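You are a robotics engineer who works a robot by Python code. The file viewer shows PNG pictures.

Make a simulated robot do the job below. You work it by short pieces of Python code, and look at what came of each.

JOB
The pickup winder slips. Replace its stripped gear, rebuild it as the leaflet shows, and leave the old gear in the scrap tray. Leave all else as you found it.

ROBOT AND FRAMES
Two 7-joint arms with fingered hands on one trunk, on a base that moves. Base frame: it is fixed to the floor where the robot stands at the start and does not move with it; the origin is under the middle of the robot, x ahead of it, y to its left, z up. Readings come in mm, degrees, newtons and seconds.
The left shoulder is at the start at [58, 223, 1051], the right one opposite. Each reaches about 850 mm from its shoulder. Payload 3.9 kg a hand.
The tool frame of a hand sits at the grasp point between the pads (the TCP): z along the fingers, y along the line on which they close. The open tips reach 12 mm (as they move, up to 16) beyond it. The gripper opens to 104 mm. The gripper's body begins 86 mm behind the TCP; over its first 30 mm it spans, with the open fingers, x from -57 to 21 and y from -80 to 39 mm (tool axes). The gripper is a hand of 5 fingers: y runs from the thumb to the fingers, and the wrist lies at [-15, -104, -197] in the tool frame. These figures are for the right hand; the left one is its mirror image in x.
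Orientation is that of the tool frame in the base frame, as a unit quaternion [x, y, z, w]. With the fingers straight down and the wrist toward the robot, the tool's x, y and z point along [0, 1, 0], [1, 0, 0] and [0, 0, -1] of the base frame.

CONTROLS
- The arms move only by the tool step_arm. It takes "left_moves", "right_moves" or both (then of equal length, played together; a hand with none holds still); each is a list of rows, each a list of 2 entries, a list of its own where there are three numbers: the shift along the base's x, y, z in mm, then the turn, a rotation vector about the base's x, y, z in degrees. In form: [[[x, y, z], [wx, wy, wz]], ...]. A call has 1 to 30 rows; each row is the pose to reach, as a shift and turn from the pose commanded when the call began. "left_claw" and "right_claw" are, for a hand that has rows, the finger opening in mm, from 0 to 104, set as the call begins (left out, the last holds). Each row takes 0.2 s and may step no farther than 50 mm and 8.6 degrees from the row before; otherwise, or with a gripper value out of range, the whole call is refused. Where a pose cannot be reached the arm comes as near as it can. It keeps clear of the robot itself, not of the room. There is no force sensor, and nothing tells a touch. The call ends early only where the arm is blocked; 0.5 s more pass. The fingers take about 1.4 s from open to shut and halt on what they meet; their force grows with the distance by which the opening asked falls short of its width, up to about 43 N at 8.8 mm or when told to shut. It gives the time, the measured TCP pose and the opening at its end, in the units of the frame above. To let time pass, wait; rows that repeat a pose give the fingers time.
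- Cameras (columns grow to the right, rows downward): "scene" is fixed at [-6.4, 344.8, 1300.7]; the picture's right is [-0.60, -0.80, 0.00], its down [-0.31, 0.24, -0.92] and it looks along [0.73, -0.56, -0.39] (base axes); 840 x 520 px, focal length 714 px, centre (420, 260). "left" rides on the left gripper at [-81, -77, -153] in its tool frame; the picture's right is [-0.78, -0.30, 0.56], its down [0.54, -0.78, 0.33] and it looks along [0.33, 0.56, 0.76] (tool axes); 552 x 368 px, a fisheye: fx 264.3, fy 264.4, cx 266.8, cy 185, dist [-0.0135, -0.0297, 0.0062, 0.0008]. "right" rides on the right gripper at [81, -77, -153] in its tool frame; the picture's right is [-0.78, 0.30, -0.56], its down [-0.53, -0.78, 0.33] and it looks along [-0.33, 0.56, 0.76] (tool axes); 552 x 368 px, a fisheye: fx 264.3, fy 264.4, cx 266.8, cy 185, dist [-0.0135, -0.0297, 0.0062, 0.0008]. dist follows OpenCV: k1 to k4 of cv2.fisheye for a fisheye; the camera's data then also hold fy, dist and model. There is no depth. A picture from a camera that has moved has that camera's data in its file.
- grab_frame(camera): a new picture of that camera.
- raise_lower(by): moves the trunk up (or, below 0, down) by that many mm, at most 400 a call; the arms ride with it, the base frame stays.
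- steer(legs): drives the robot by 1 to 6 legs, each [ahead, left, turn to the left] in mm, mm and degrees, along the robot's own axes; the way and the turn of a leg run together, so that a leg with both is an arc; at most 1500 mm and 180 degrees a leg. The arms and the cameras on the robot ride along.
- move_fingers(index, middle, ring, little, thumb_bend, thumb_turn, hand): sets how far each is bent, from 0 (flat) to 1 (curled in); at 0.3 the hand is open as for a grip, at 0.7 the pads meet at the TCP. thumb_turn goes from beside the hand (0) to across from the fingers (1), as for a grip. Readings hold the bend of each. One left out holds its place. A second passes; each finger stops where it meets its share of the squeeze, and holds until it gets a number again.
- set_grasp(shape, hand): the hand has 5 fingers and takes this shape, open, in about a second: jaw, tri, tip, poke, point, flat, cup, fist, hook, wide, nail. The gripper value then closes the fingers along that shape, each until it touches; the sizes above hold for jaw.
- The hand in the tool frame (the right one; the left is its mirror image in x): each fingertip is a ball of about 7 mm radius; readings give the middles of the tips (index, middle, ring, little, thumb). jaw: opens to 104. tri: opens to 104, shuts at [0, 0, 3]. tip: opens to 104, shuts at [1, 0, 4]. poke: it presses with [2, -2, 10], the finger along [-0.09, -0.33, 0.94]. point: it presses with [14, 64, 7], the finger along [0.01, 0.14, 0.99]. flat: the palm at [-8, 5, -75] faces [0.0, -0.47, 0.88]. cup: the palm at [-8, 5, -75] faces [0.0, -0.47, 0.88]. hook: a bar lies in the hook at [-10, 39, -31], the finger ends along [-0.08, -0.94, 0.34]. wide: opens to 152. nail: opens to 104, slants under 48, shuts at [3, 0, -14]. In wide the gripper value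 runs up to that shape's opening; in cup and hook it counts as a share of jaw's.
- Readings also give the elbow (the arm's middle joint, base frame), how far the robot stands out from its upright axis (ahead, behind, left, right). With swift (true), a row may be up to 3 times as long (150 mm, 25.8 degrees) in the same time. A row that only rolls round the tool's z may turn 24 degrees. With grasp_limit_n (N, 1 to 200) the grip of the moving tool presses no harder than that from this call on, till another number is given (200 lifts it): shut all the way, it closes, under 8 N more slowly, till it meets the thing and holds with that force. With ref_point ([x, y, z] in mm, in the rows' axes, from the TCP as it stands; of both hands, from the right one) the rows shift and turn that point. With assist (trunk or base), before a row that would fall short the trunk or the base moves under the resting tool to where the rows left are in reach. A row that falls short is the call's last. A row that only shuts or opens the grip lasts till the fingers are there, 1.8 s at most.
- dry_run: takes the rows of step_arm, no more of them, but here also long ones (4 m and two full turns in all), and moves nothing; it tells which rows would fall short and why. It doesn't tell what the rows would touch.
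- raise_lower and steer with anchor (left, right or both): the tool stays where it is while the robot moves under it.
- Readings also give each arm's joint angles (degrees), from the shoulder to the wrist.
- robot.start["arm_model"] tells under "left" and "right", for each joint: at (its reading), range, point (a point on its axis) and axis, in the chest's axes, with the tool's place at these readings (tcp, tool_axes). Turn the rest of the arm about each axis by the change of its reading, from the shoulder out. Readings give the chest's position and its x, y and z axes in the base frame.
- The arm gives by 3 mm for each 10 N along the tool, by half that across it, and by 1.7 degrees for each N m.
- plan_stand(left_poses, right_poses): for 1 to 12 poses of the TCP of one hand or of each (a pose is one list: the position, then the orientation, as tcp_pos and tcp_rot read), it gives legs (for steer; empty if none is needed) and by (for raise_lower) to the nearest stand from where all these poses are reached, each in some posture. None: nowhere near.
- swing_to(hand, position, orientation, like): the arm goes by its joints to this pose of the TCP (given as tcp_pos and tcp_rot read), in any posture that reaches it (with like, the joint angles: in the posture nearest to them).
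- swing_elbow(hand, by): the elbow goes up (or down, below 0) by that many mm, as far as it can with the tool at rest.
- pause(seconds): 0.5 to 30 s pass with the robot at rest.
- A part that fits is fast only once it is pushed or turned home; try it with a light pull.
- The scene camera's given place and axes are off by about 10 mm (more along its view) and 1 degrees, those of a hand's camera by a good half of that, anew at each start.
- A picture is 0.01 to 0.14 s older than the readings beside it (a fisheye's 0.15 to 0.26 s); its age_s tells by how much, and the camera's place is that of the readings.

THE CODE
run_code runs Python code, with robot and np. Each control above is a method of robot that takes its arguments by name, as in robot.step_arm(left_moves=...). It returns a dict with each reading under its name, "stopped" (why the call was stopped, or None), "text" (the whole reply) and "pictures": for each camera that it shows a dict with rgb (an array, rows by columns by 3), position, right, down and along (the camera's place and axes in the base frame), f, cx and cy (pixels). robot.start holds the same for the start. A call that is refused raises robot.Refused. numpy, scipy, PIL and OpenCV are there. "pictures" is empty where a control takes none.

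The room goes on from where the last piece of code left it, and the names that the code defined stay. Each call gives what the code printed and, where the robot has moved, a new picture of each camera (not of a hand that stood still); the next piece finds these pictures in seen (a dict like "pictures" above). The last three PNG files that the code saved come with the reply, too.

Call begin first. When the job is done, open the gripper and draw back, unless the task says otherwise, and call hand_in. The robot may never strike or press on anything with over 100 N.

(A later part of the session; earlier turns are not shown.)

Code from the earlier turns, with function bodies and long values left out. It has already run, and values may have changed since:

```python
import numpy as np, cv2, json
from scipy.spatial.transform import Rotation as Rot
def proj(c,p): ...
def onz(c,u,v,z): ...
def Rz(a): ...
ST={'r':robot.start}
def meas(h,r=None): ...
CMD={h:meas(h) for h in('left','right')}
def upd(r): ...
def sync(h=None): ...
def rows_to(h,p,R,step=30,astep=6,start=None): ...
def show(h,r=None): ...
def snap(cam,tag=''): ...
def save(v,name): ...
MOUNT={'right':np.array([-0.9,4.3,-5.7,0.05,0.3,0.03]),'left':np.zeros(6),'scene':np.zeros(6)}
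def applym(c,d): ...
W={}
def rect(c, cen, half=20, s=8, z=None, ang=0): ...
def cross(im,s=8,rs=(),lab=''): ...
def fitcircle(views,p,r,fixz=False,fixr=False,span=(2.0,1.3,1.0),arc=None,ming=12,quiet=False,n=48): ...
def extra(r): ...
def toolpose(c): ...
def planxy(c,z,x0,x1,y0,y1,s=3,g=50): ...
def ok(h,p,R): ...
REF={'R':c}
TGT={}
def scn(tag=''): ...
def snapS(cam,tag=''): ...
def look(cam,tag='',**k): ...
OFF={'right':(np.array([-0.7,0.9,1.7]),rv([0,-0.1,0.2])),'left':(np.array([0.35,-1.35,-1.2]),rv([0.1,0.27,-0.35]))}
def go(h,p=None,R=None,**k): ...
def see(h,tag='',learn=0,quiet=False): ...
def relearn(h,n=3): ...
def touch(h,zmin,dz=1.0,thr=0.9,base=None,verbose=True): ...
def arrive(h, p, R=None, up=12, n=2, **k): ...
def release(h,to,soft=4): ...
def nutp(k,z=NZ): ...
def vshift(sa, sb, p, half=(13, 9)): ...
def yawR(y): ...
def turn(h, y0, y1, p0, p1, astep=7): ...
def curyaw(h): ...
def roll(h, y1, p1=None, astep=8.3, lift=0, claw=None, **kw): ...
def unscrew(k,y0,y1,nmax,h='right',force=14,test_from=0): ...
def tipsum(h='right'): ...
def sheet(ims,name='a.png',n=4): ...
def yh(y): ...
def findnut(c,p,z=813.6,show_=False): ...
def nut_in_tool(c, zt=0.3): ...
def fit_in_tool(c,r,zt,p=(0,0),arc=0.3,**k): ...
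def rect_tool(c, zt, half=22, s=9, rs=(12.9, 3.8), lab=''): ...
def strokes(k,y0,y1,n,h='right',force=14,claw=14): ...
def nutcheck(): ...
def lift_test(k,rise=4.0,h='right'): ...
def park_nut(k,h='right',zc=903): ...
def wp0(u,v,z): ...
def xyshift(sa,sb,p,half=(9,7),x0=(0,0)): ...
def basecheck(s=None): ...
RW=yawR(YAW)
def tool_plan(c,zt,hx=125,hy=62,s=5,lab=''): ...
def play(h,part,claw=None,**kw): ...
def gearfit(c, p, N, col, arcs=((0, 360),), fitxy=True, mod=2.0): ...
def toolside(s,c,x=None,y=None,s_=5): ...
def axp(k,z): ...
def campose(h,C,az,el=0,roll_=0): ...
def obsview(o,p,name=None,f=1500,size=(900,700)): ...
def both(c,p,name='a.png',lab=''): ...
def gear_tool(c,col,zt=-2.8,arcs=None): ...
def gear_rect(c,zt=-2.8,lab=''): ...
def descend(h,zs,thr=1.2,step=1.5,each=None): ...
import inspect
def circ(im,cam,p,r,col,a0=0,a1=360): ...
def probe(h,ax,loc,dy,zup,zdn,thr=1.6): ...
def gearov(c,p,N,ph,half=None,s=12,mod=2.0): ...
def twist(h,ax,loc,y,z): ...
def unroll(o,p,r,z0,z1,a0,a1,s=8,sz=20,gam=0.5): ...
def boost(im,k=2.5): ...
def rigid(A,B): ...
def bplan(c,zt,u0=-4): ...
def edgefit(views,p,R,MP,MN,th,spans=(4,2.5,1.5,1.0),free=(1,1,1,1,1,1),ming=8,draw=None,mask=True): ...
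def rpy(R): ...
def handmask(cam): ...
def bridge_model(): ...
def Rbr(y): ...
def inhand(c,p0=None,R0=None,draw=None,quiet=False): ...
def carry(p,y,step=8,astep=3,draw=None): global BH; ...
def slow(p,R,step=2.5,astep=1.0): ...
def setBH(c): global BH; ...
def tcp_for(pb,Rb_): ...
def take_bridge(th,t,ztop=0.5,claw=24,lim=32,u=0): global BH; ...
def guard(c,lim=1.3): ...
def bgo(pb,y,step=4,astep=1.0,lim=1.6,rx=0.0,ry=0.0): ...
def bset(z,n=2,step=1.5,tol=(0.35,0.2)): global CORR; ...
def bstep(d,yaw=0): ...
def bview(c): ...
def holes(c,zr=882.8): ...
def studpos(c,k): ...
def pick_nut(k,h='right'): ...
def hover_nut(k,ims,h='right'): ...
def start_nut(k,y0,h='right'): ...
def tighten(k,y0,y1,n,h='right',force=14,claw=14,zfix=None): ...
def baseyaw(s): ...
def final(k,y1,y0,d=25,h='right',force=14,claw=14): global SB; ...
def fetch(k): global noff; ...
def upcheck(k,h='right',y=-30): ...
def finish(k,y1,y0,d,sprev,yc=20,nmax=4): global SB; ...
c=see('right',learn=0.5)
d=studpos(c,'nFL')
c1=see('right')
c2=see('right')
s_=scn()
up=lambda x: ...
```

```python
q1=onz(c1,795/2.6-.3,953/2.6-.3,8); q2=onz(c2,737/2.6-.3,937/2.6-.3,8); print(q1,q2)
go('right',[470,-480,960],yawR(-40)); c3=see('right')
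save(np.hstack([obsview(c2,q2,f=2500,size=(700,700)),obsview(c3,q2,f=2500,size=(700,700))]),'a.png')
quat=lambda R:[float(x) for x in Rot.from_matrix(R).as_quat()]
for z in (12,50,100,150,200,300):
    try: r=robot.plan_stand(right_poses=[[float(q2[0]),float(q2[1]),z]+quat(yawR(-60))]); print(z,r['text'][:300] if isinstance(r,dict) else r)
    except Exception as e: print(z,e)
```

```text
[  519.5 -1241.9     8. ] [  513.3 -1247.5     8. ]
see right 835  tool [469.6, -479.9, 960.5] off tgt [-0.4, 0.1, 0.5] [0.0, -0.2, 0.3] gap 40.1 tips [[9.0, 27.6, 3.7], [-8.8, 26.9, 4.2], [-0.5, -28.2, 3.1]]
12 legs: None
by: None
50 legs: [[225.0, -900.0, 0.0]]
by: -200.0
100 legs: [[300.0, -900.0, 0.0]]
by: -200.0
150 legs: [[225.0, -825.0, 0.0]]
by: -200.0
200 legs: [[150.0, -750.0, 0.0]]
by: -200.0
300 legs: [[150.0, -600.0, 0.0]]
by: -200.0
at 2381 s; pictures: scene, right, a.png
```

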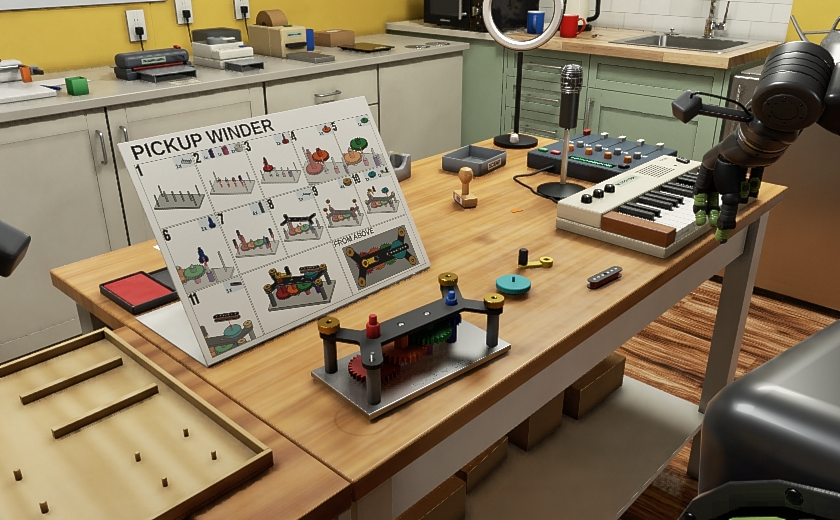

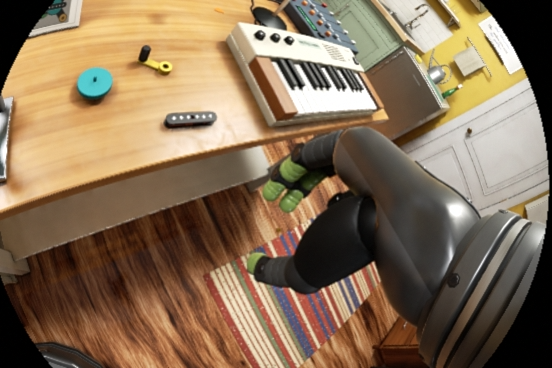

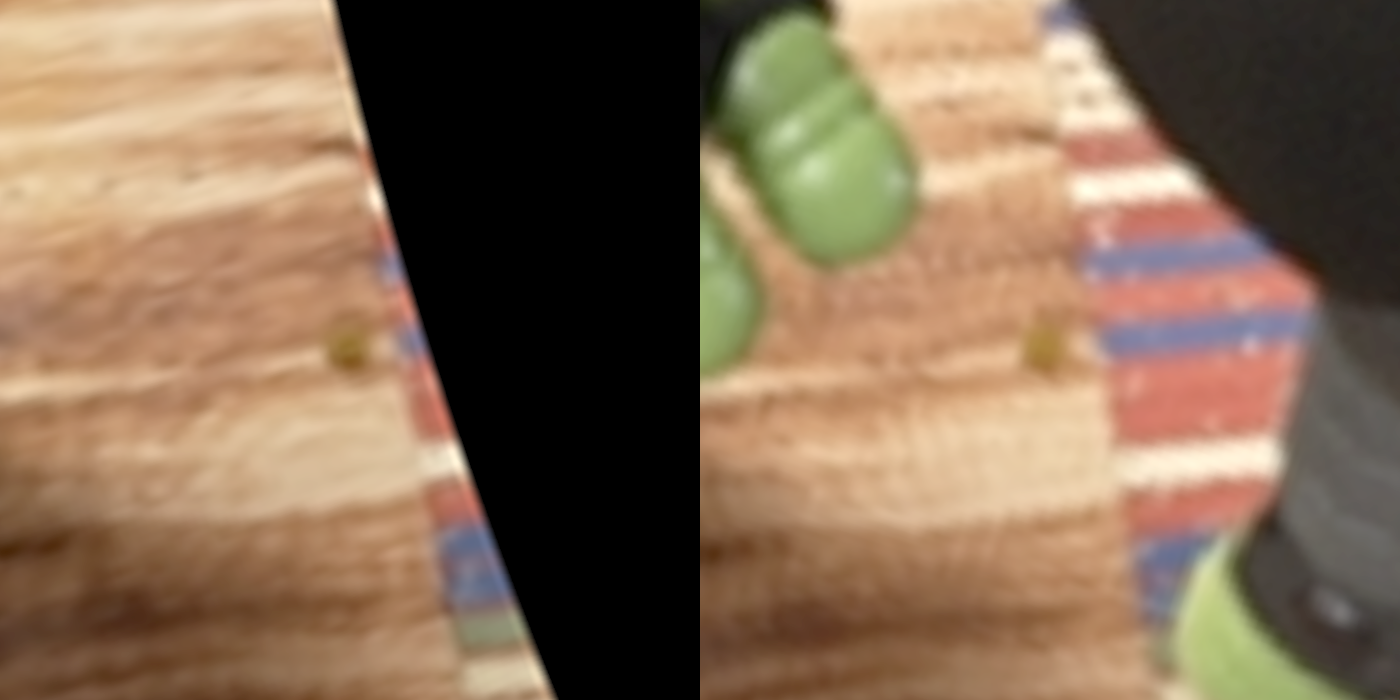

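```python
import time
print(robot.start['arm_model']['right'])
def Rtilt(y,a,b=0):
    # a>0: the finger side goes down, so that the wrist comes over the TCP
    return yawR(y)@Rot.from_rotvec([np.radians(-a),0,0]).as_matrix()@Rot.from_rotvec([0,np.radians(b),0]).as_matrix()
print(np.round(Rtilt(0,20)@[-15,-104,-197]))
def stand(p,R,h='right'):
    r=robot.plan_stand(**{h+'_poses':[[float(x) for x in p]+quat(R)]}); return r.get('legs'),r.get('by')
for a in (0,10,20,28):
    for z in (40,30,20,12,5):
        t0=time.time(); res=stand([515,-1245,z],Rtilt(-30,a)); print(a,z,res,round(time.time()-t0,1))
        if res[0] is None: break
```

```text
{'at': [89.65, 52.0, -44.83, 138.69, 74.96, -112.97, 72.5], 'range': [[-66.0, 170.0], [-23.0, 147.0], [-147.0, 147.0], [2.0, 144.0], [-164.0, 164.0], [-115.0, 115.0], [-172.0, 172.0]], 'point': [[37.7, -153.0, 0.4], [37.7, -222.5, 0.5], [98.2, -300.0, 0.3], [250.5, -472.0, 13.9], [258.0, -390.8, 69.8], [238.7, -210.2, 166.1], [278.7, -210.2, 128.4]], 'axis': [[-0.0001, -1.0, 0.0005], [-0.0039, -0.0005, -1.0], [0.6156, -0.7881, -0.002], [-0.5561, -0.4362, 0.7074], [-0.0938, 0.8787, 0.4681], [0.6532, -0.3005, 0.695], [0.7284, -0.0013, -0.6852]], 'slides': [False, False, False, False, False, False, False], 'tcp': [375.0, -195.5, -10.6], 'tool_axes': [[0.0008, 1.0, -0.0011], [0.9856, -0.0006, 0.1694], [0.1694, -0.0012, -0.9856]]}
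[-165.  -15.  150.]
0 40 ([[300.0, -900.0, 0.0], [0.0, 0.0, -15.0]], -200.0) 0.8
0 30 (None, None) 0.2
10 40 (None, None) 0.2
20 40 (None, None) 0.2
28 40 (None, None) 0.2
at 2381 s; pictures: scene
```

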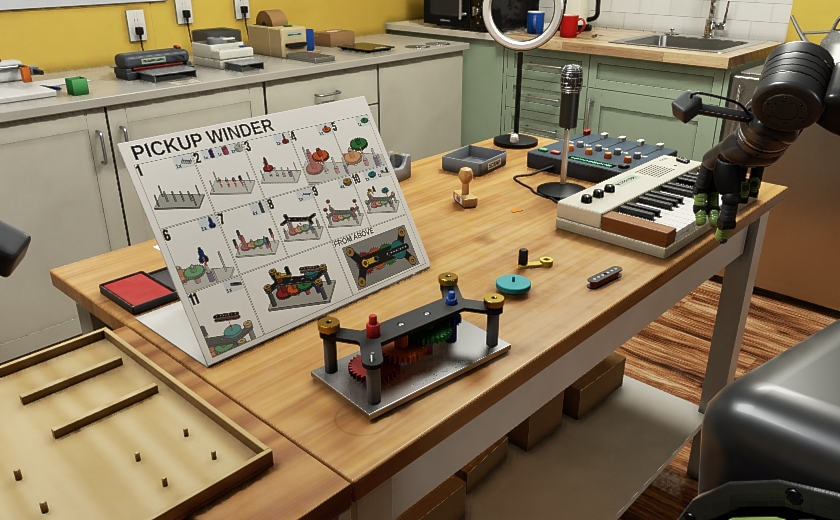

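```python
def Rtilt(y,a,b=0):
    return yawR(y)@Rot.from_rotvec([np.radians(a),0,0]).as_matrix()@Rot.from_rotvec([0,np.radians(b),0]).as_matrix()
print(np.round(Rtilt(0,20)@[-15,-104,-197]))
for y in (-30,0,40):
  for a in (0,10,20,28):
    last=None
    for z in (40,35,30,25,20,16,12,8,4):
        res=stand([515,-1245,z],Rtilt(y,a))
        if res[0] is None: break
        last=(z,res)
    print(y,a,last)
```

```text
[-30. -15. 221.]
-30 0 (40, ([[300.0, -900.0, 0.0], [0.0, 0.0, -15.0]], -200.0))
-30 10 (25, ([[225.0, -975.0, 0.0]], -200.0))
-30 20 (16, ([[300.0, -975.0, 0.0]], -200.0))
-30 28 (12, ([[375.0, -975.0, 0.0]], -200.0))
0 0 (40, ([[225.0, -975.0, 0.0]], -200.0))
0 10 (20, ([[225.0, -1050.0, 0.0], [0.0, 0.0, 15.0]], -200.0))
0 20 (12, ([[375.0, -975.0, 0.0], [0.0, 0.0, -15.0]], -200.0))
0 28 (12, ([[375.0, -975.0, 0.0]], -200.0))
40 0 (40, ([[150.0, -1200.0, 0.0], [0.0, 0.0, 30.0]], -200.0))
40 10 (25, ([[375.0, -975.0, 0.0], [0.0, 0.0, -15.0]], -200.0))
40 20 (12, ([[225.0, -1125.0, 0.0], [0.0, 0.0, 30.0]], -200.0))
40 28 (12, ([[375.0, -975.0, 0.0]], -200.0))
at 2381 s; pictures: scene
```

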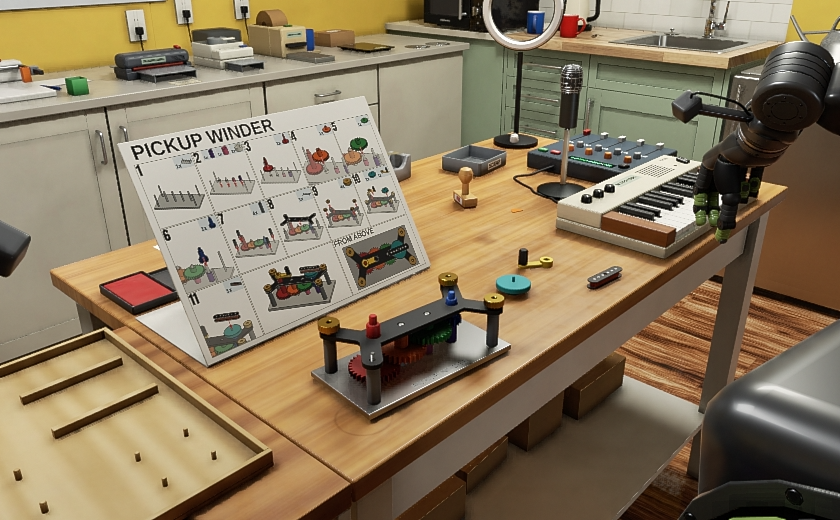

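```python
FV=[]
for p,y in (([380,-520,1000],-70),([200,-640,1000],-110),([0,-620,1000],-150)):
    print(ok('right',p,yawR(y)))
    try:
        go('right',p,yawR(y)); c=see('right',quiet=True); FV.append(c)
    except Exception as e: print(e); break
def floorplan(views,z=0,x0=-900,x1=1500,y0=-2400,y1=600,s=0.5,g=200):
    Y,Xx=np.meshgrid(np.arange(y1,y0,-1/s),np.arange(x1,x0,-1/s)); p=np.c_[Xx.ravel(),Y.ravel(),np.full(Y.size,z)]
    out=np.zeros((*Y.shape,3),np.uint8); best=np.full(Y.shape,-1.0)
    for c in views:
        d=p-c['position']; cs=(d@np.array(c['along'])/np.linalg.norm(d,axis=1)).reshape(Y.shape)
        mm=proj(c,p).reshape(*Y.shape,2).astype(np.float32); im=cv2.remap(np.asarray(c['rgb']).astype(np.uint8),mm[...,0],mm[...,1],cv2.INTER_CUBIC)
        mk=cv2.remap(handmask(c['cam']),mm[...,0],mm[...,1],cv2.INTER_NEAREST)>0; w=np.where(mk&(cs>0.3),cs,-1); m=w>best; out[m]=im[m]; best[m]=w[m]
    for x in range(int(np.ceil((x0+1)/g)*g),int(x1),g):
        y=int((x1-x)*s); out[y,::4]=(0,255,255); cv2.putText(out,str(x),(0,y-2),0,0.45,(0,255,255),1)
    for y in range(int(np.ceil((y0+1)/g)*g),int(y1),g):
        x=int((y1-y)*s); out[::4,x]=(0,255,255); cv2.putText(out,str(y),(x+1,12),0,0.45,(0,255,255),1)
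    return out
save(floorplan(FV+[c3]),'a.png')
save(np.hstack([np.asarray(x['rgb']).astype(np.uint8) for x in FV]),'b.png')
```

```text
every row is in reach
every row is in reach
every row is in reach
at 2389 s; pictures: scene, right, a.png, b.png
```

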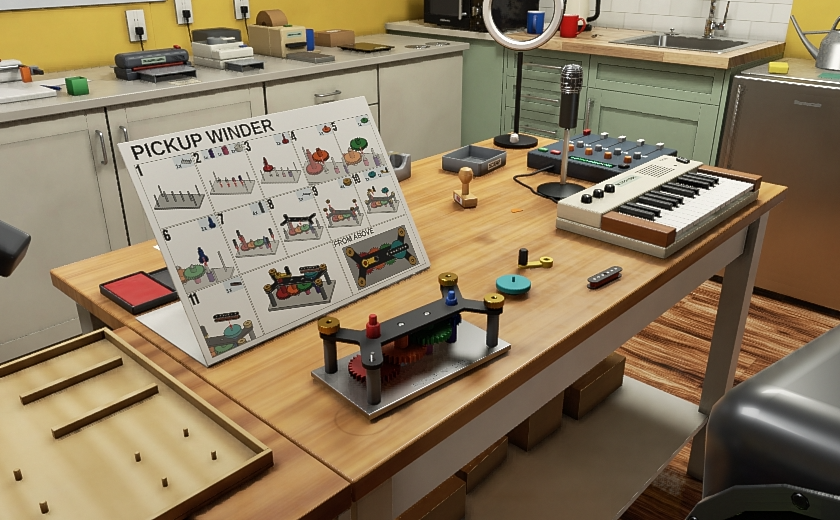

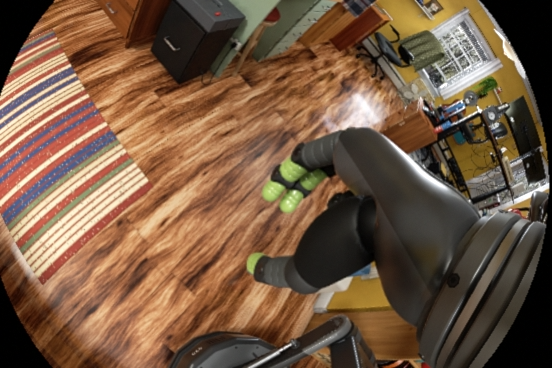

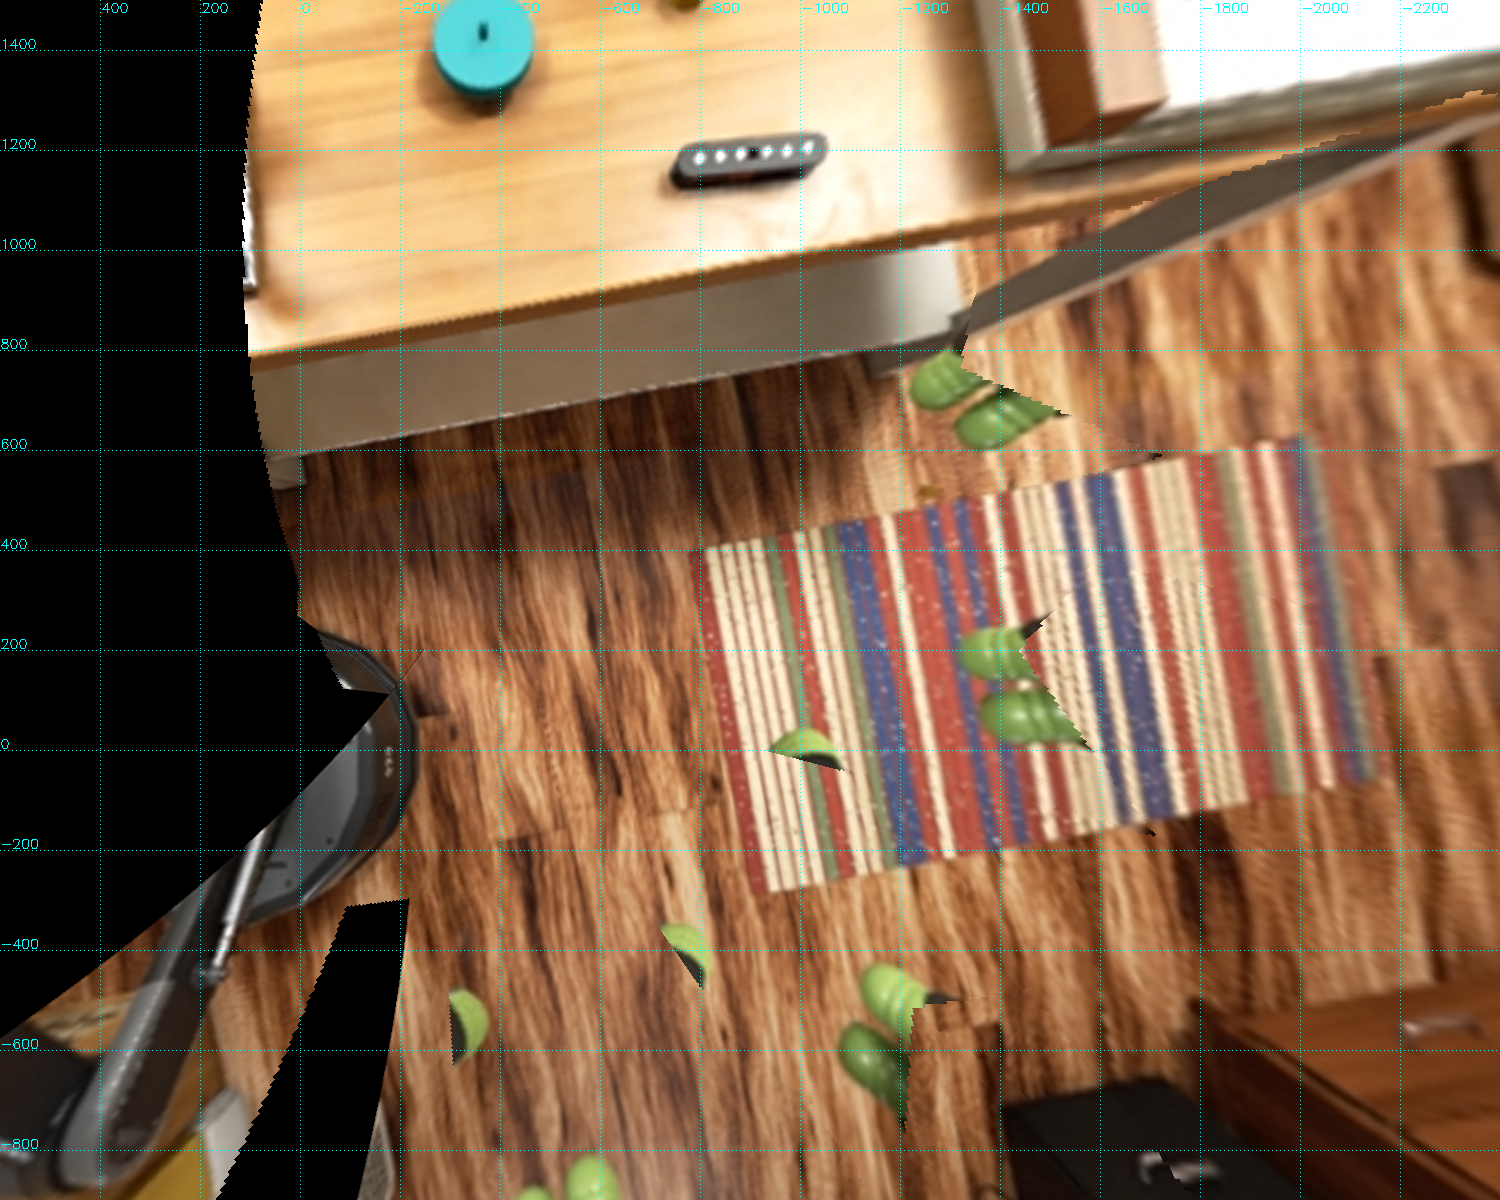

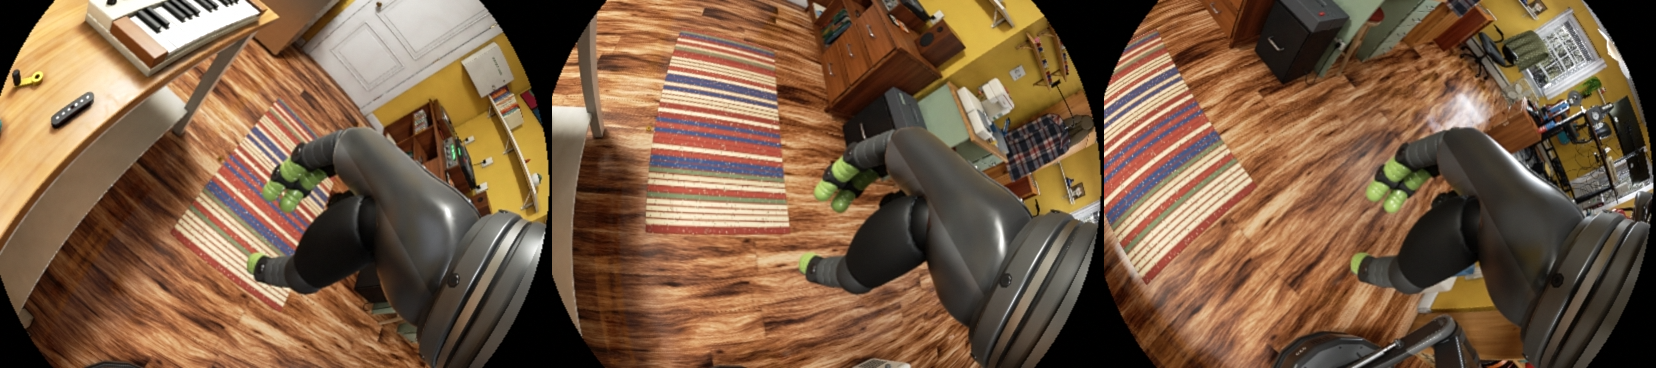

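```python
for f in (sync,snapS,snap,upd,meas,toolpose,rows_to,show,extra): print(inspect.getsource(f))
go('right',[200,-640,1000],yawR(-110)); go('right',[380,-520,1000],yawR(-50)); go('right',[340,-270,1000],yawR(0))
go('left',[480,380,1000]); go('left',[340,270,1000],yawR(0))
REF['before_drive']=scn()
print(ST['r']['text'])
```

```text
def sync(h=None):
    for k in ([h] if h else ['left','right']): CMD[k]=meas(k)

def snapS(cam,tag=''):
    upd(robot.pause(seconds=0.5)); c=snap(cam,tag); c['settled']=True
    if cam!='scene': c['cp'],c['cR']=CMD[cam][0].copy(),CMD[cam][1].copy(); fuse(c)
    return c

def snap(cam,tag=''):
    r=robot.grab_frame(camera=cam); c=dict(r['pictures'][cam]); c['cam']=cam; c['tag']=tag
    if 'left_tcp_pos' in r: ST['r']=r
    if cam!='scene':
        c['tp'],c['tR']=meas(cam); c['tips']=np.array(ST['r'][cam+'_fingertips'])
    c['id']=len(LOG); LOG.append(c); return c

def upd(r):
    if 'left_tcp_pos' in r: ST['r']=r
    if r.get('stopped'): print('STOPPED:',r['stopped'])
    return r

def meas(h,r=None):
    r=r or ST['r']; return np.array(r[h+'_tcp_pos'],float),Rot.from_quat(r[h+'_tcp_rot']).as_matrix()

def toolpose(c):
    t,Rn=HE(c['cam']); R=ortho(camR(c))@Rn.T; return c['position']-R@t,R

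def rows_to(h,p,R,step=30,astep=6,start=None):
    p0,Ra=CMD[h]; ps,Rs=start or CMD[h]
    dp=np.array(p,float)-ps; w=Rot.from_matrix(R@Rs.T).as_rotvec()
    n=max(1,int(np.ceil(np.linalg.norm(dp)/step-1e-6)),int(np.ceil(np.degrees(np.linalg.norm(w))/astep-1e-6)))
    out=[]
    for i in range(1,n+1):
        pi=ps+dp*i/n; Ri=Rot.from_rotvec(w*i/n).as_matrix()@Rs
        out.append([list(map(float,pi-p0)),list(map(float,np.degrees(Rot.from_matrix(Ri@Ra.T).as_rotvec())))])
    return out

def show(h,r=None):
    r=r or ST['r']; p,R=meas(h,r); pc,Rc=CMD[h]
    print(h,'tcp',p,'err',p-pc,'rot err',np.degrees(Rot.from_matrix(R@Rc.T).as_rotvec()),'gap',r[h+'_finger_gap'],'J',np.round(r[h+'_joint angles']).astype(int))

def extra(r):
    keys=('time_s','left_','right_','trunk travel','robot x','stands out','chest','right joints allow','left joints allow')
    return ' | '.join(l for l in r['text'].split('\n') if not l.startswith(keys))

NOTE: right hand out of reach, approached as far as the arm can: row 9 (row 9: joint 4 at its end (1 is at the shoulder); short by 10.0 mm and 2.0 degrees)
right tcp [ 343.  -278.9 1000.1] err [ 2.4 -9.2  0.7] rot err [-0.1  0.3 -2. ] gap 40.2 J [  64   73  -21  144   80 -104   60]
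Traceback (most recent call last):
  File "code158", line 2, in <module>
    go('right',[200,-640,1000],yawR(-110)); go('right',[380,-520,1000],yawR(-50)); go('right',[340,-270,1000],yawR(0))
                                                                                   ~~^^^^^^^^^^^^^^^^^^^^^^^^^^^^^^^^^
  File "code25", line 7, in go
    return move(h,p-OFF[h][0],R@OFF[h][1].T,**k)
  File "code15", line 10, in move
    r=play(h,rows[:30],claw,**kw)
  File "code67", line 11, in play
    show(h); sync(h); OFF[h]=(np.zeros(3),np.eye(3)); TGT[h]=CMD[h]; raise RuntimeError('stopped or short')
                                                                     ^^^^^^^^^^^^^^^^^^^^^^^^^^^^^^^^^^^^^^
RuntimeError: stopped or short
at 2396 s; pictures: scene, right
```

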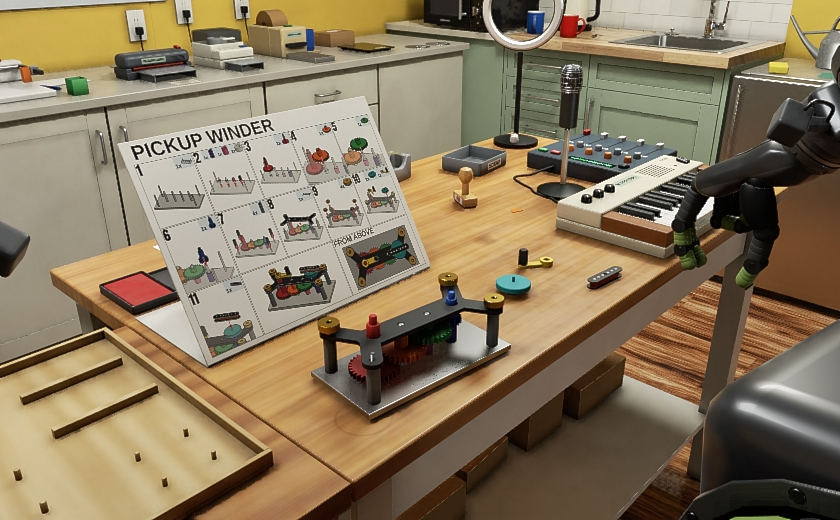

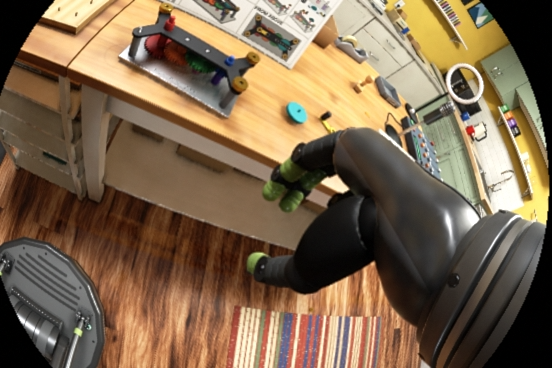

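```python
go('right',[385,-285,1000],yawR(0))
go('left',[480,380,1000]); go('left',[390,285,1000],yawR(0))
REF['before_drive']=scn(); J0={h:list(ST['r'][h+'_joint angles']) for h in ('left','right')}; print(J0, ST['r']['chest position'])
def resync():
    sync()
    for h in ('left','right'): OFF[h]=(np.zeros(3),np.eye(3)); TGT[h]=(CMD[h][0].copy(),CMD[h][1].copy())
def base(): return np.array(ST['r']['robot x, y, heading'],float)
def drive(legs,**k):
    r=upd(robot.steer(legs=[[float(x) for x in l] for l in legs],**k)); resync(); print('base',base(),extra(r)[:300],'stands out',r['stands out']); return r
drive([[0,-560,0]]); drive([[0,0,-79]]); drive([[300,0,0]])
```

```text
{'left': [107.3, 78.7, -73.7, 135.7, 79.2, -86.7, 56.6], 'right': [64.9, 68.7, -24.1, 136.3, 74.6, -103.0, 52.9]} [6.9, 0.5, 1087.7]
base [   0.9 -556.6   -0.3]  stands out [457.0, 413.0, 610.0, 601.0]
base [   1.3 -557.2  -79. ]  stands out [457.0, 413.0, 609.0, 603.0]
base [  54.9 -845.6  -79. ]  stands out [452.0, 424.0, 606.0, 598.0]
at 2410 s; pictures: scene, right, left
```

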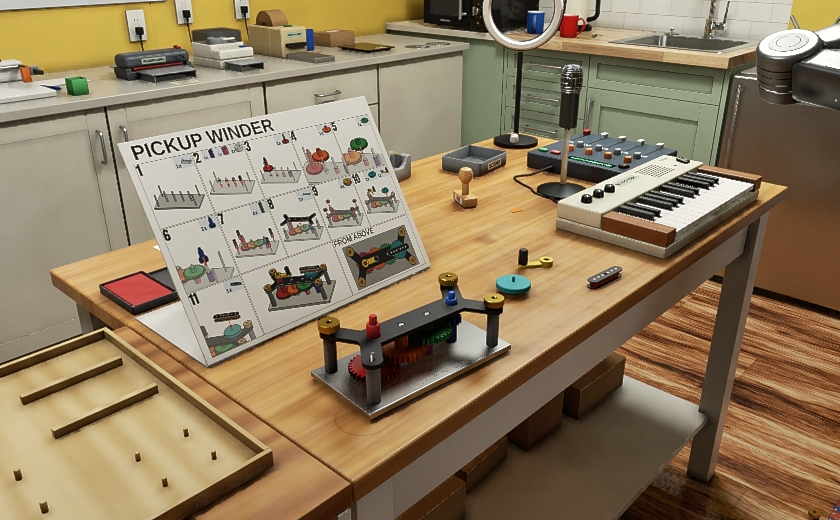

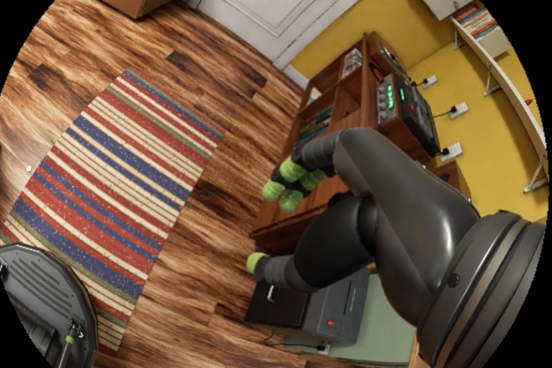

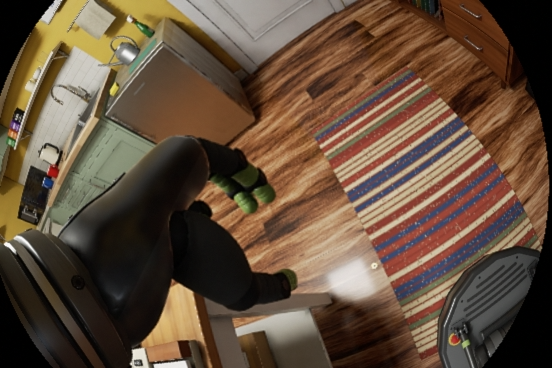

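```python
def rb(a,l,z):
    b=base(); return np.r_[b[:2],0]+Rz(b[2])@[a,l,z]
def inrb(p):
    b=base(); return Rz(-b[2])@(np.array(p,float)-np.r_[b[:2],0])
def st(h='left'): print('tcp',np.round(inrb(meas(h)[0])),'elbow',np.round(inrb(ST['r'][h+'_elbow'])),'chest',np.round(inrb(ST['r']['chest position'])),'J',np.round(ST['r'][h+'_joint angles']).astype(int).tolist(),ST['r']['trunk travel left (down, up)'],ST['r']['stands out'])
hd=base()[2]; st()
for z,a in ((850,400),(700,380),(550,360),(420,330)):
    print(ok('left',rb(a,290,z),yawR(hd))); go('left',rb(a,290,z),yawR(hd)); st()
```

```text
tcp [ 385.  288. 1004.] elbow [ 137.  539. 1102.] chest [ -14.    1. 1091.] J [106, 77, -75, 133, 77, -86, 56] [-206.0, 186.0] [452.0, 424.0, 606.0, 598.0]
every row is in reach
tcp [405. 290. 845.] elbow [ 132.  543. 1065.] chest [ -14.    1. 1092.] J [84, 78, -87, 133, 50, -66, 63] [-206.0, 186.0] [472.0, 424.0, 606.0, 598.0]
every row is in reach
tcp [385. 289. 696.] elbow [ 147.  529. 1021.] chest [ -15.    1. 1094.] J [66, 72, -98, 124, 19, -52, 81] [-206.0, 186.0] [453.0, 423.0, 597.0, 598.0]
every row is in reach
tcp [365. 290. 547.] elbow [172. 493. 946.] chest [ -14.    1. 1092.] J [50, 59, -103, 103, -5, -44, 100] [-206.0, 186.0] [445.0, 424.0, 566.0, 598.0]
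every row is in reach
tcp [335. 288. 416.] elbow [162. 440. 868.] chest [ -14.    1. 1091.] J [35, 44, -100, 76, -26, -35, 119] [-206.0, 186.0] [445.0, 424.0, 509.0, 598.0]
at 2418 s; pictures: scene, left
```

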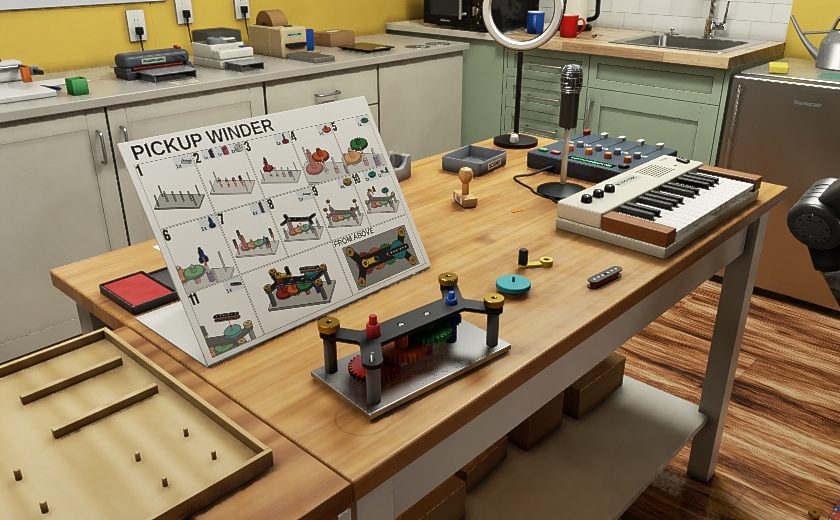

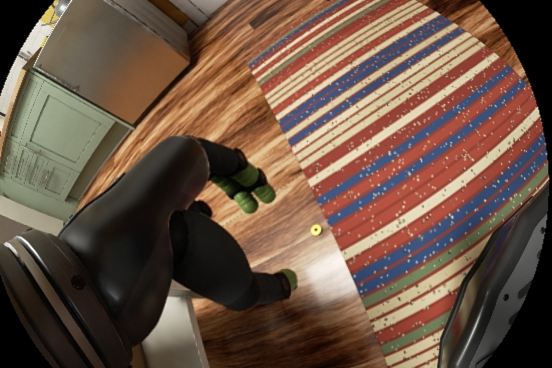

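```python
r=upd(robot.raise_lower(by=-206)); resync(); print(extra(r)); st(); st('right'); print(r['chest axes'])
AM=robot.start['arm_model']
def fk(h,J):
    m=AM[h]; R=np.eye(3); t=np.zeros(3); pts=[]
    for j in range(7):
        a=R@np.array(m['axis'][j]); p=R@np.array(m['point'][j])+t; pts.append(p)
        Q=Rot.from_rotvec(a/np.linalg.norm(a)*np.radians(J[j]-m['at'][j])).as_matrix(); R=Q@R; t=Q@(t-p)+p
    C=np.array(ST['r']['chest axes']).T; o=np.array(ST['r']['chest position'])
    return o+C@(R@np.array(m['tcp'])+t),C@R@np.array(m['tool_axes']).T,[o+C@p for p in pts]
p,R,pts=fk('left',ST['r']['left_joint angles']); print(p-meas('left')[0],np.degrees(Rot.from_matrix(R@meas('left')[1].T).as_rotvec())); print([np.round(inrb(q)).tolist() for q in pts]); print(AM['left']['range'])
def rawsee(h,tag=''):
    c=snapS(h,tag); applym(c,MOUNT[h]); c['P'],c['R']=toolpose(c); return c
c=rawsee('left'); save(obsview(c,[515,-1245,8],f=2500,size=(900,700)),'a.png')
```

```text
the right hand was carried 29.0 mm aside
tcp [335. 290. 211.] elbow [ 58. 446. 600.] chest [103.   1. 849.] J [4, 44, -34, 99, -27, -31, 76] [0.0, 391.0] [479.0, 476.0, 524.0, 611.0]
tcp [ 411. -287.  724.] elbow [ 244. -534.  773.] chest [103.   1. 849.] J [80, 73, -16, 142, 86, -107, 58] [0.0, 391.0] [479.0, 476.0, 524.0, 611.0]
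[[0.166, -0.8521, -0.4963], [0.9816, 0.1911, 0.0003], [0.0946, -0.4872, 0.8681]]
[0.9 0.8 1.7] [-0.1  0.1  0.1]
[[136.0, 155.0, 831.0], [136.0, 224.0, 831.0], [105.0, 293.0, 768.0], [46.0, 446.0, 606.0], [101.0, 409.0, 533.0], [229.0, 306.0, 409.0], [262.0, 306.0, 365.0]]
[[-66.0, 170.0], [-23.0, 147.0], [-147.0, 147.0], [2.0, 144.0], [-164.0, 164.0], [-115.0, 115.0], [-172.0, 172.0]]
at 2421 s; pictures: scene, right, left, a.png
```

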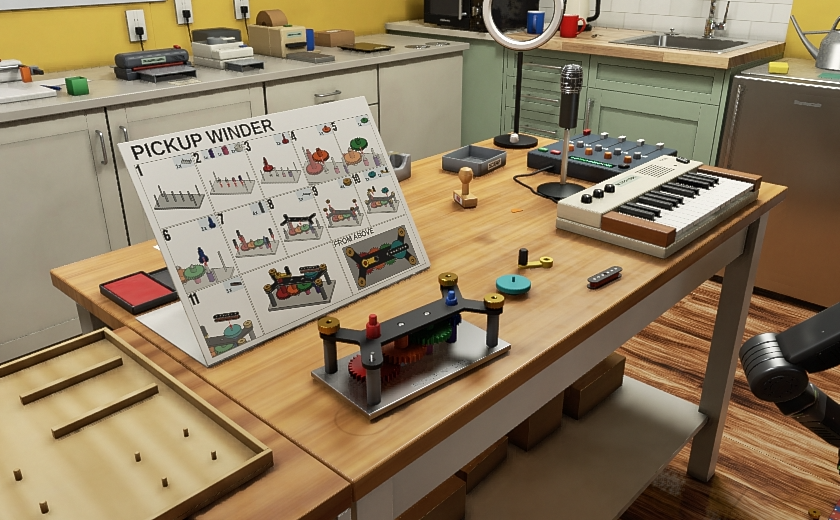

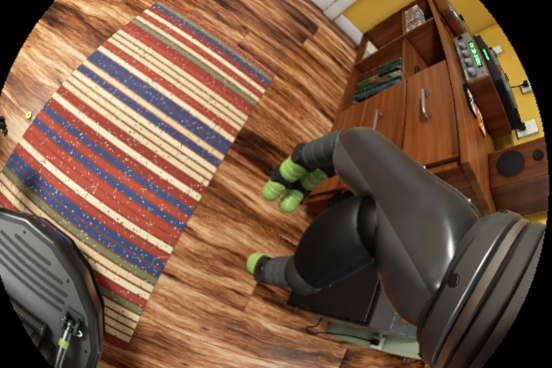

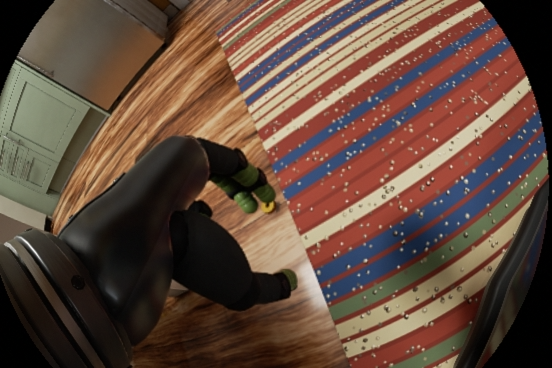

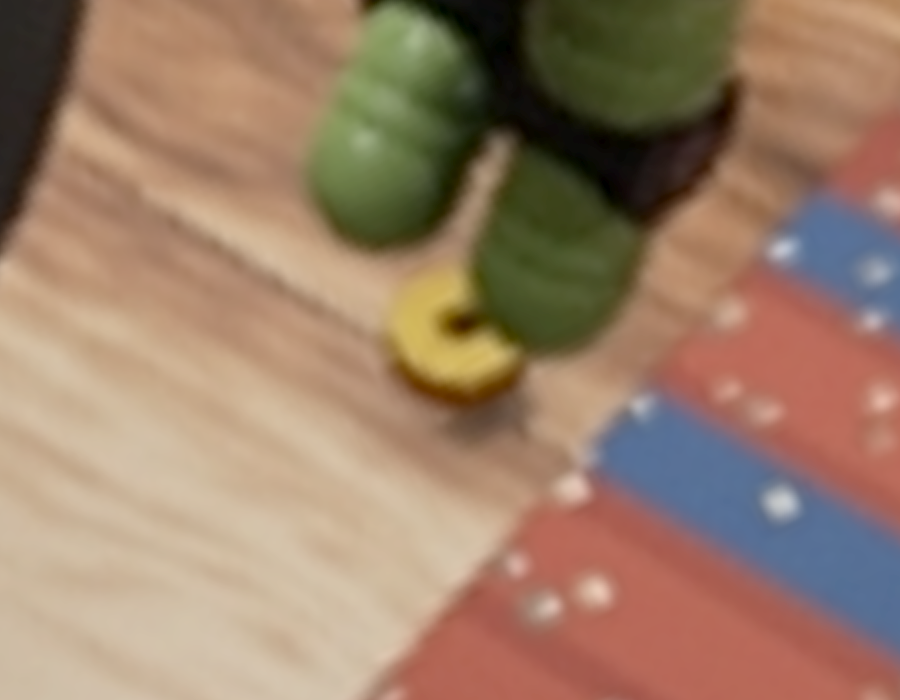

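```python
from scipy.optimize import minimize
RG=np.array(AM['left']['range'])
def lowest(a,b=0,rmin=300,yaw=None,xy=None,h='left'):
    best=None
    for s in range(6):
        rs=np.random.RandomState(s); x0=np.array(ST['r'][h+'_joint angles'])+rs.randn(7)*(0 if s==0 else 25); x0[3]=20; x0=np.clip(x0,RG[:,0]+3,RG[:,1]-3)
        up=Rtilt(0,a,b).T@[0,0,1]
        def cons(J):
            p,R,_=fk(h,J); e=list((R.T@[0,0,1]-up)[:2]*300)
            if xy is not None: e+=list(inrb(p)[:2]-xy)
            return np.array(e)
        def ine(J):
            p,R,pts=fk(h,J); q=inrb(p); w=inrb(pts[5]); return np.array([np.hypot(*q[:2])-rmin,np.hypot(*w[:2])-rmin,-R[2,2]])
        r=minimize(lambda J:fk(h,J)[0][2],x0,bounds=[(l+1,u-1) for l,u in RG],constraints=[{'type':'eq','fun':cons},{'type':'ineq','fun':ine}],method='SLSQP',options={'maxiter':150})
        if r.success and (best is None or r.fun<best.fun): best=r
    p,R,pts=fk(h,best.x); y=np.degrees(np.arctan2(R[1,1],R[0,1]))-base()[2]
    return np.round(inrb(p),1),round(y,1),np.round(best.x).astype(int).tolist(),np.round(inrb(pts[5])).tolist()
for a in (0,8,14,20,28): print(a,*lowest(a))
```

```text
0 [258.4 232.2   3.1] -5.1 [28, 1, 26, 7, -38, 33, 9] [156.0, 256.0, 200.0]
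8 [ 85.1 287.7  -9.5] 167.3 [28, 4, -26, 7, -163, 34, -4] [156.0, 256.0, 200.0]
14 [140.  309.7 -16.3] 122.2 [32, 6, -99, 7, -137, 24, -1] [156.0, 256.0, 200.0]
20 [186.3 241.2 -20.7] -0.3 [28, 2, 22, 7, -43, 13, 21] [156.0, 256.0, 200.0]
28 [168.4 248.3 -22.8] 59.0 [30, 0, 69, 7, -30, 2, 20] [156.0, 256.0, 200.0]
at 2421 s; pictures: none, as the robot has not moved
```

```python
def dry(h,wps):
    rows=[]; start=CMD[h]
    for p,R in wps:
        rows+=rows_to(h,p,R,60,15,start=start); start=(np.array(p,float),R)
    return robot.dry_run(**{h+'_moves':rows})['text'].split('\n')[0]
for (a_,l_,y_) in ((260,280,0),(280,250,0),(230,330,0),(240,340,30),(180,360,60),(150,380,90)):
    for tilt in (0,10):
        R=Rtilt(hd+y_,tilt); print((a_,l_,y_),tilt,dry('left',[(rb(a_,l_,150),R),(rb(a_,l_,10),R)])[:260])
```

```text
(260, 280, 0) 0 every row is in reach
(260, 280, 0) 10 every row is in reach
(280, 250, 0) 0 every row is in reach
(280, 250, 0) 10 every row is in reach
(230, 330, 0) 0 every row is in reach
(230, 330, 0) 10 every row is in reach
(240, 340, 30) 0 every row is in reach
(240, 340, 30) 10 every row is in reach
(180, 360, 60) 0 left hand would fall short: row 7, 8 (row 7: the arm would meet the robot's body; short by 12.0 mm and 0.0 degrees; no clear posture reaches the last pose from here; with assist the robot looks for a place from which the rows are in reach)
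(180, 360, 60) 10 every row is in reach
(150, 380, 90) 0 every row is in reach
(150, 380, 90) 10 every row is in reach
at 2421 s; pictures: scene
```

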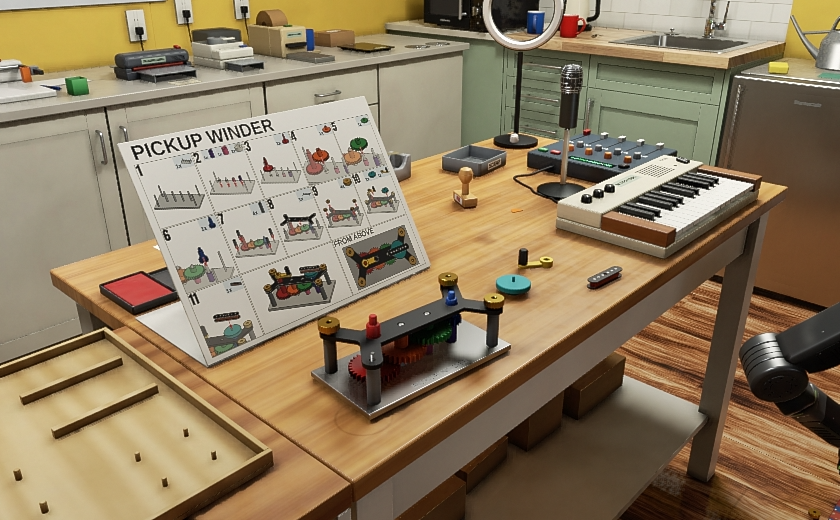

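```python
go('left',rb(265,285,110),yawR(hd),claw=44); st()
c=rawsee('left')
tgt=np.array([515,-1245,0.]); d=inrb(tgt)[:2]-[255,280]; print(d)
drive([[d[0],d[1],0]]); st()
c=rawsee('left'); print(inrb(tgt))
im=planxy(c,13,455,575,-1305,-1185,s=7,g=10); save(im,'a.png')
```

```text
tcp [264. 285. 108.] elbow [ 11. 342. 556.] chest [103.   0. 850.] J [-1, 22, -18, 73, -64, -9, 91] [0.0, 391.0] [480.0, 475.0, 409.0, 611.0]
[224.7  95.4]
base [  193.9 -1046.    -79.3]  stands out [482.0, 466.0, 400.0, 614.0]
tcp [266. 283. 108.] elbow [ -0. 329. 557.] chest [120.  -2. 849.] J [-2, 21, -16, 74, -67, -8, 91] [0.0, 391.0] [482.0, 466.0, 400.0, 614.0]
[255.1 278.5   0. ]
at 2426 s; pictures: scene, right, left, a.png
```

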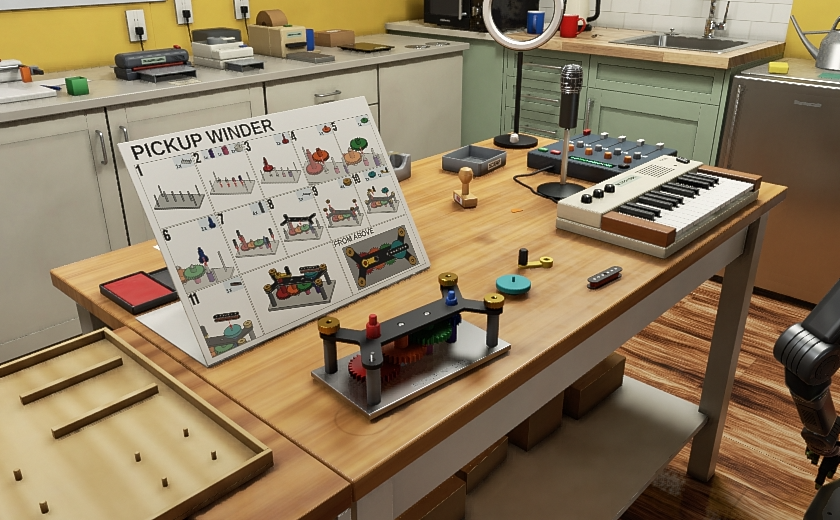

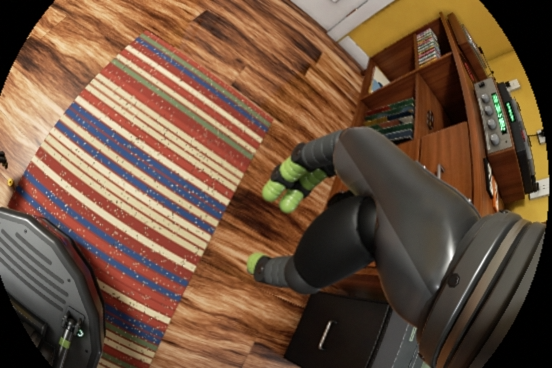

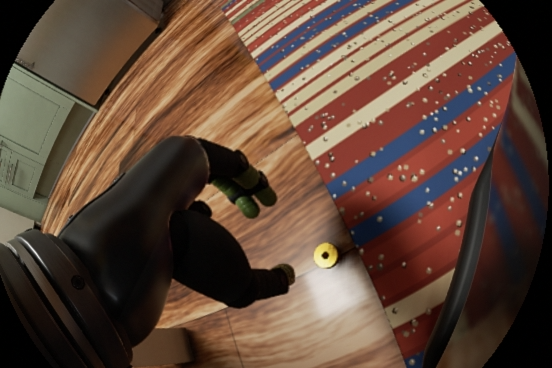

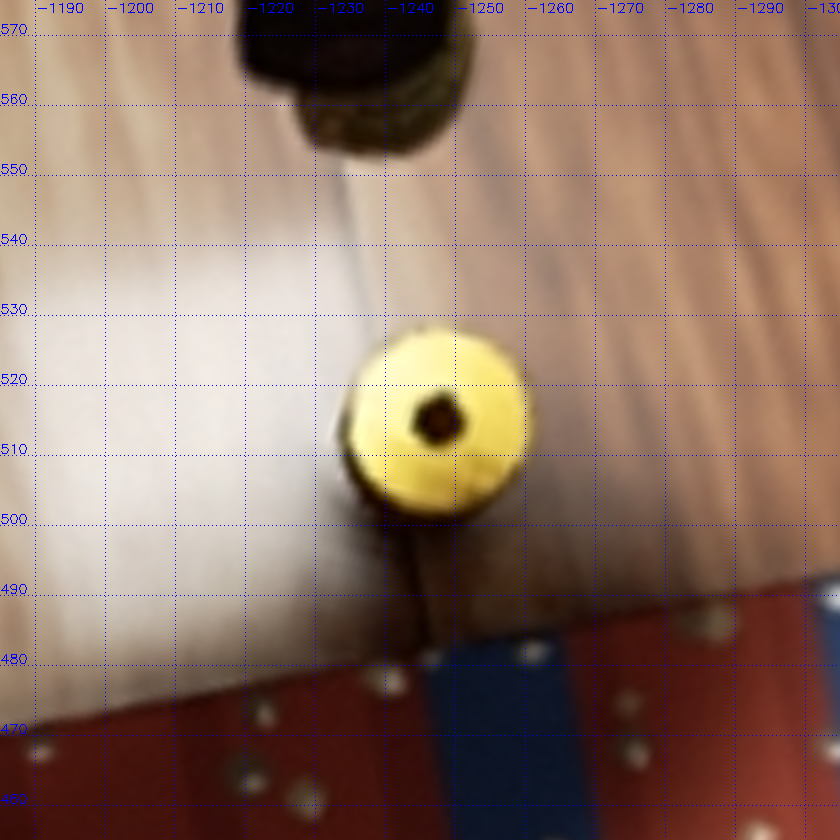

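```python
look_map=look
def look_raw(cam,tag='',**k):
    c=snapS(cam,tag); applym(c,MOUNT[cam]); return c
look=look_raw
hd=base()[2]; Rf=yawR(hd); pn=np.array([515,-1247.7,13.])
print(dry('left',[(np.r_[pn[:2],9],Rf)]))
VF=[c]
for z in (70,45,30):
    go('left',np.r_[pn[:2],z],Rf,step=12); c=see('left',learn=0.6); VF.append(c); x=findnut(c,pn,13); pn[:2]=x[:2]
x=fitcircle(VF,pn,12.9,fixr=True,arc=0.3); st()
sheet([cross(rect(v,pn,22,9,ang=hd),9,(12.9,3.8)) for v in VF])
```

```text
every row is in reach
see left 843  tool [514.6, -1245.1, 69.8] off tgt [-0.4, 2.6, -0.2] [0.3, 0.0, 0.2] gap 42.9 tips [[-8.8, 28.8, 3.1], [8.6, 29.0, 3.9], [1.4, -30.0, 3.2]]
circle [516.44, -1247.96, 13.0, 12.9] n 26 mad 0.11
see left 844  tool [516.7, -1246.6, 44.1] off tgt [0.3, 1.4, -0.9] [-0.0, 0.2, 0.1] gap 42.9 tips [[-8.8, 28.8, 3.1], [8.6, 29.0, 3.9], [1.4, -30.0, 3.2]]
circle [515.1, -1247.47, 13.0, 12.9] n 28 mad 0.11
see left 845  tool [514.3, -1247.1, 31.0] off tgt [-0.8, 0.4, 1.0] [-0.3, -0.2, 0.0] gap 42.9 tips [[-8.8, 28.8, 3.1], [8.6, 29.0, 3.9], [1.4, -30.0, 3.2]]
circle [514.71, -1247.48, 13.0, 12.9] n 28 mad 0.18
circle [515.06, -1247.7, 12.61, 12.9] n 100 mad 0.21
tcp [257. 278.  31.] elbow [ 72. 222. 505.] chest [120.  -3. 849.] J [14, -2, 26, 40, -60, 23, 41] [0.0, 391.0] [482.0, 466.0, 349.0, 614.0]
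at 2431 s; pictures: scene, left, a.png
```

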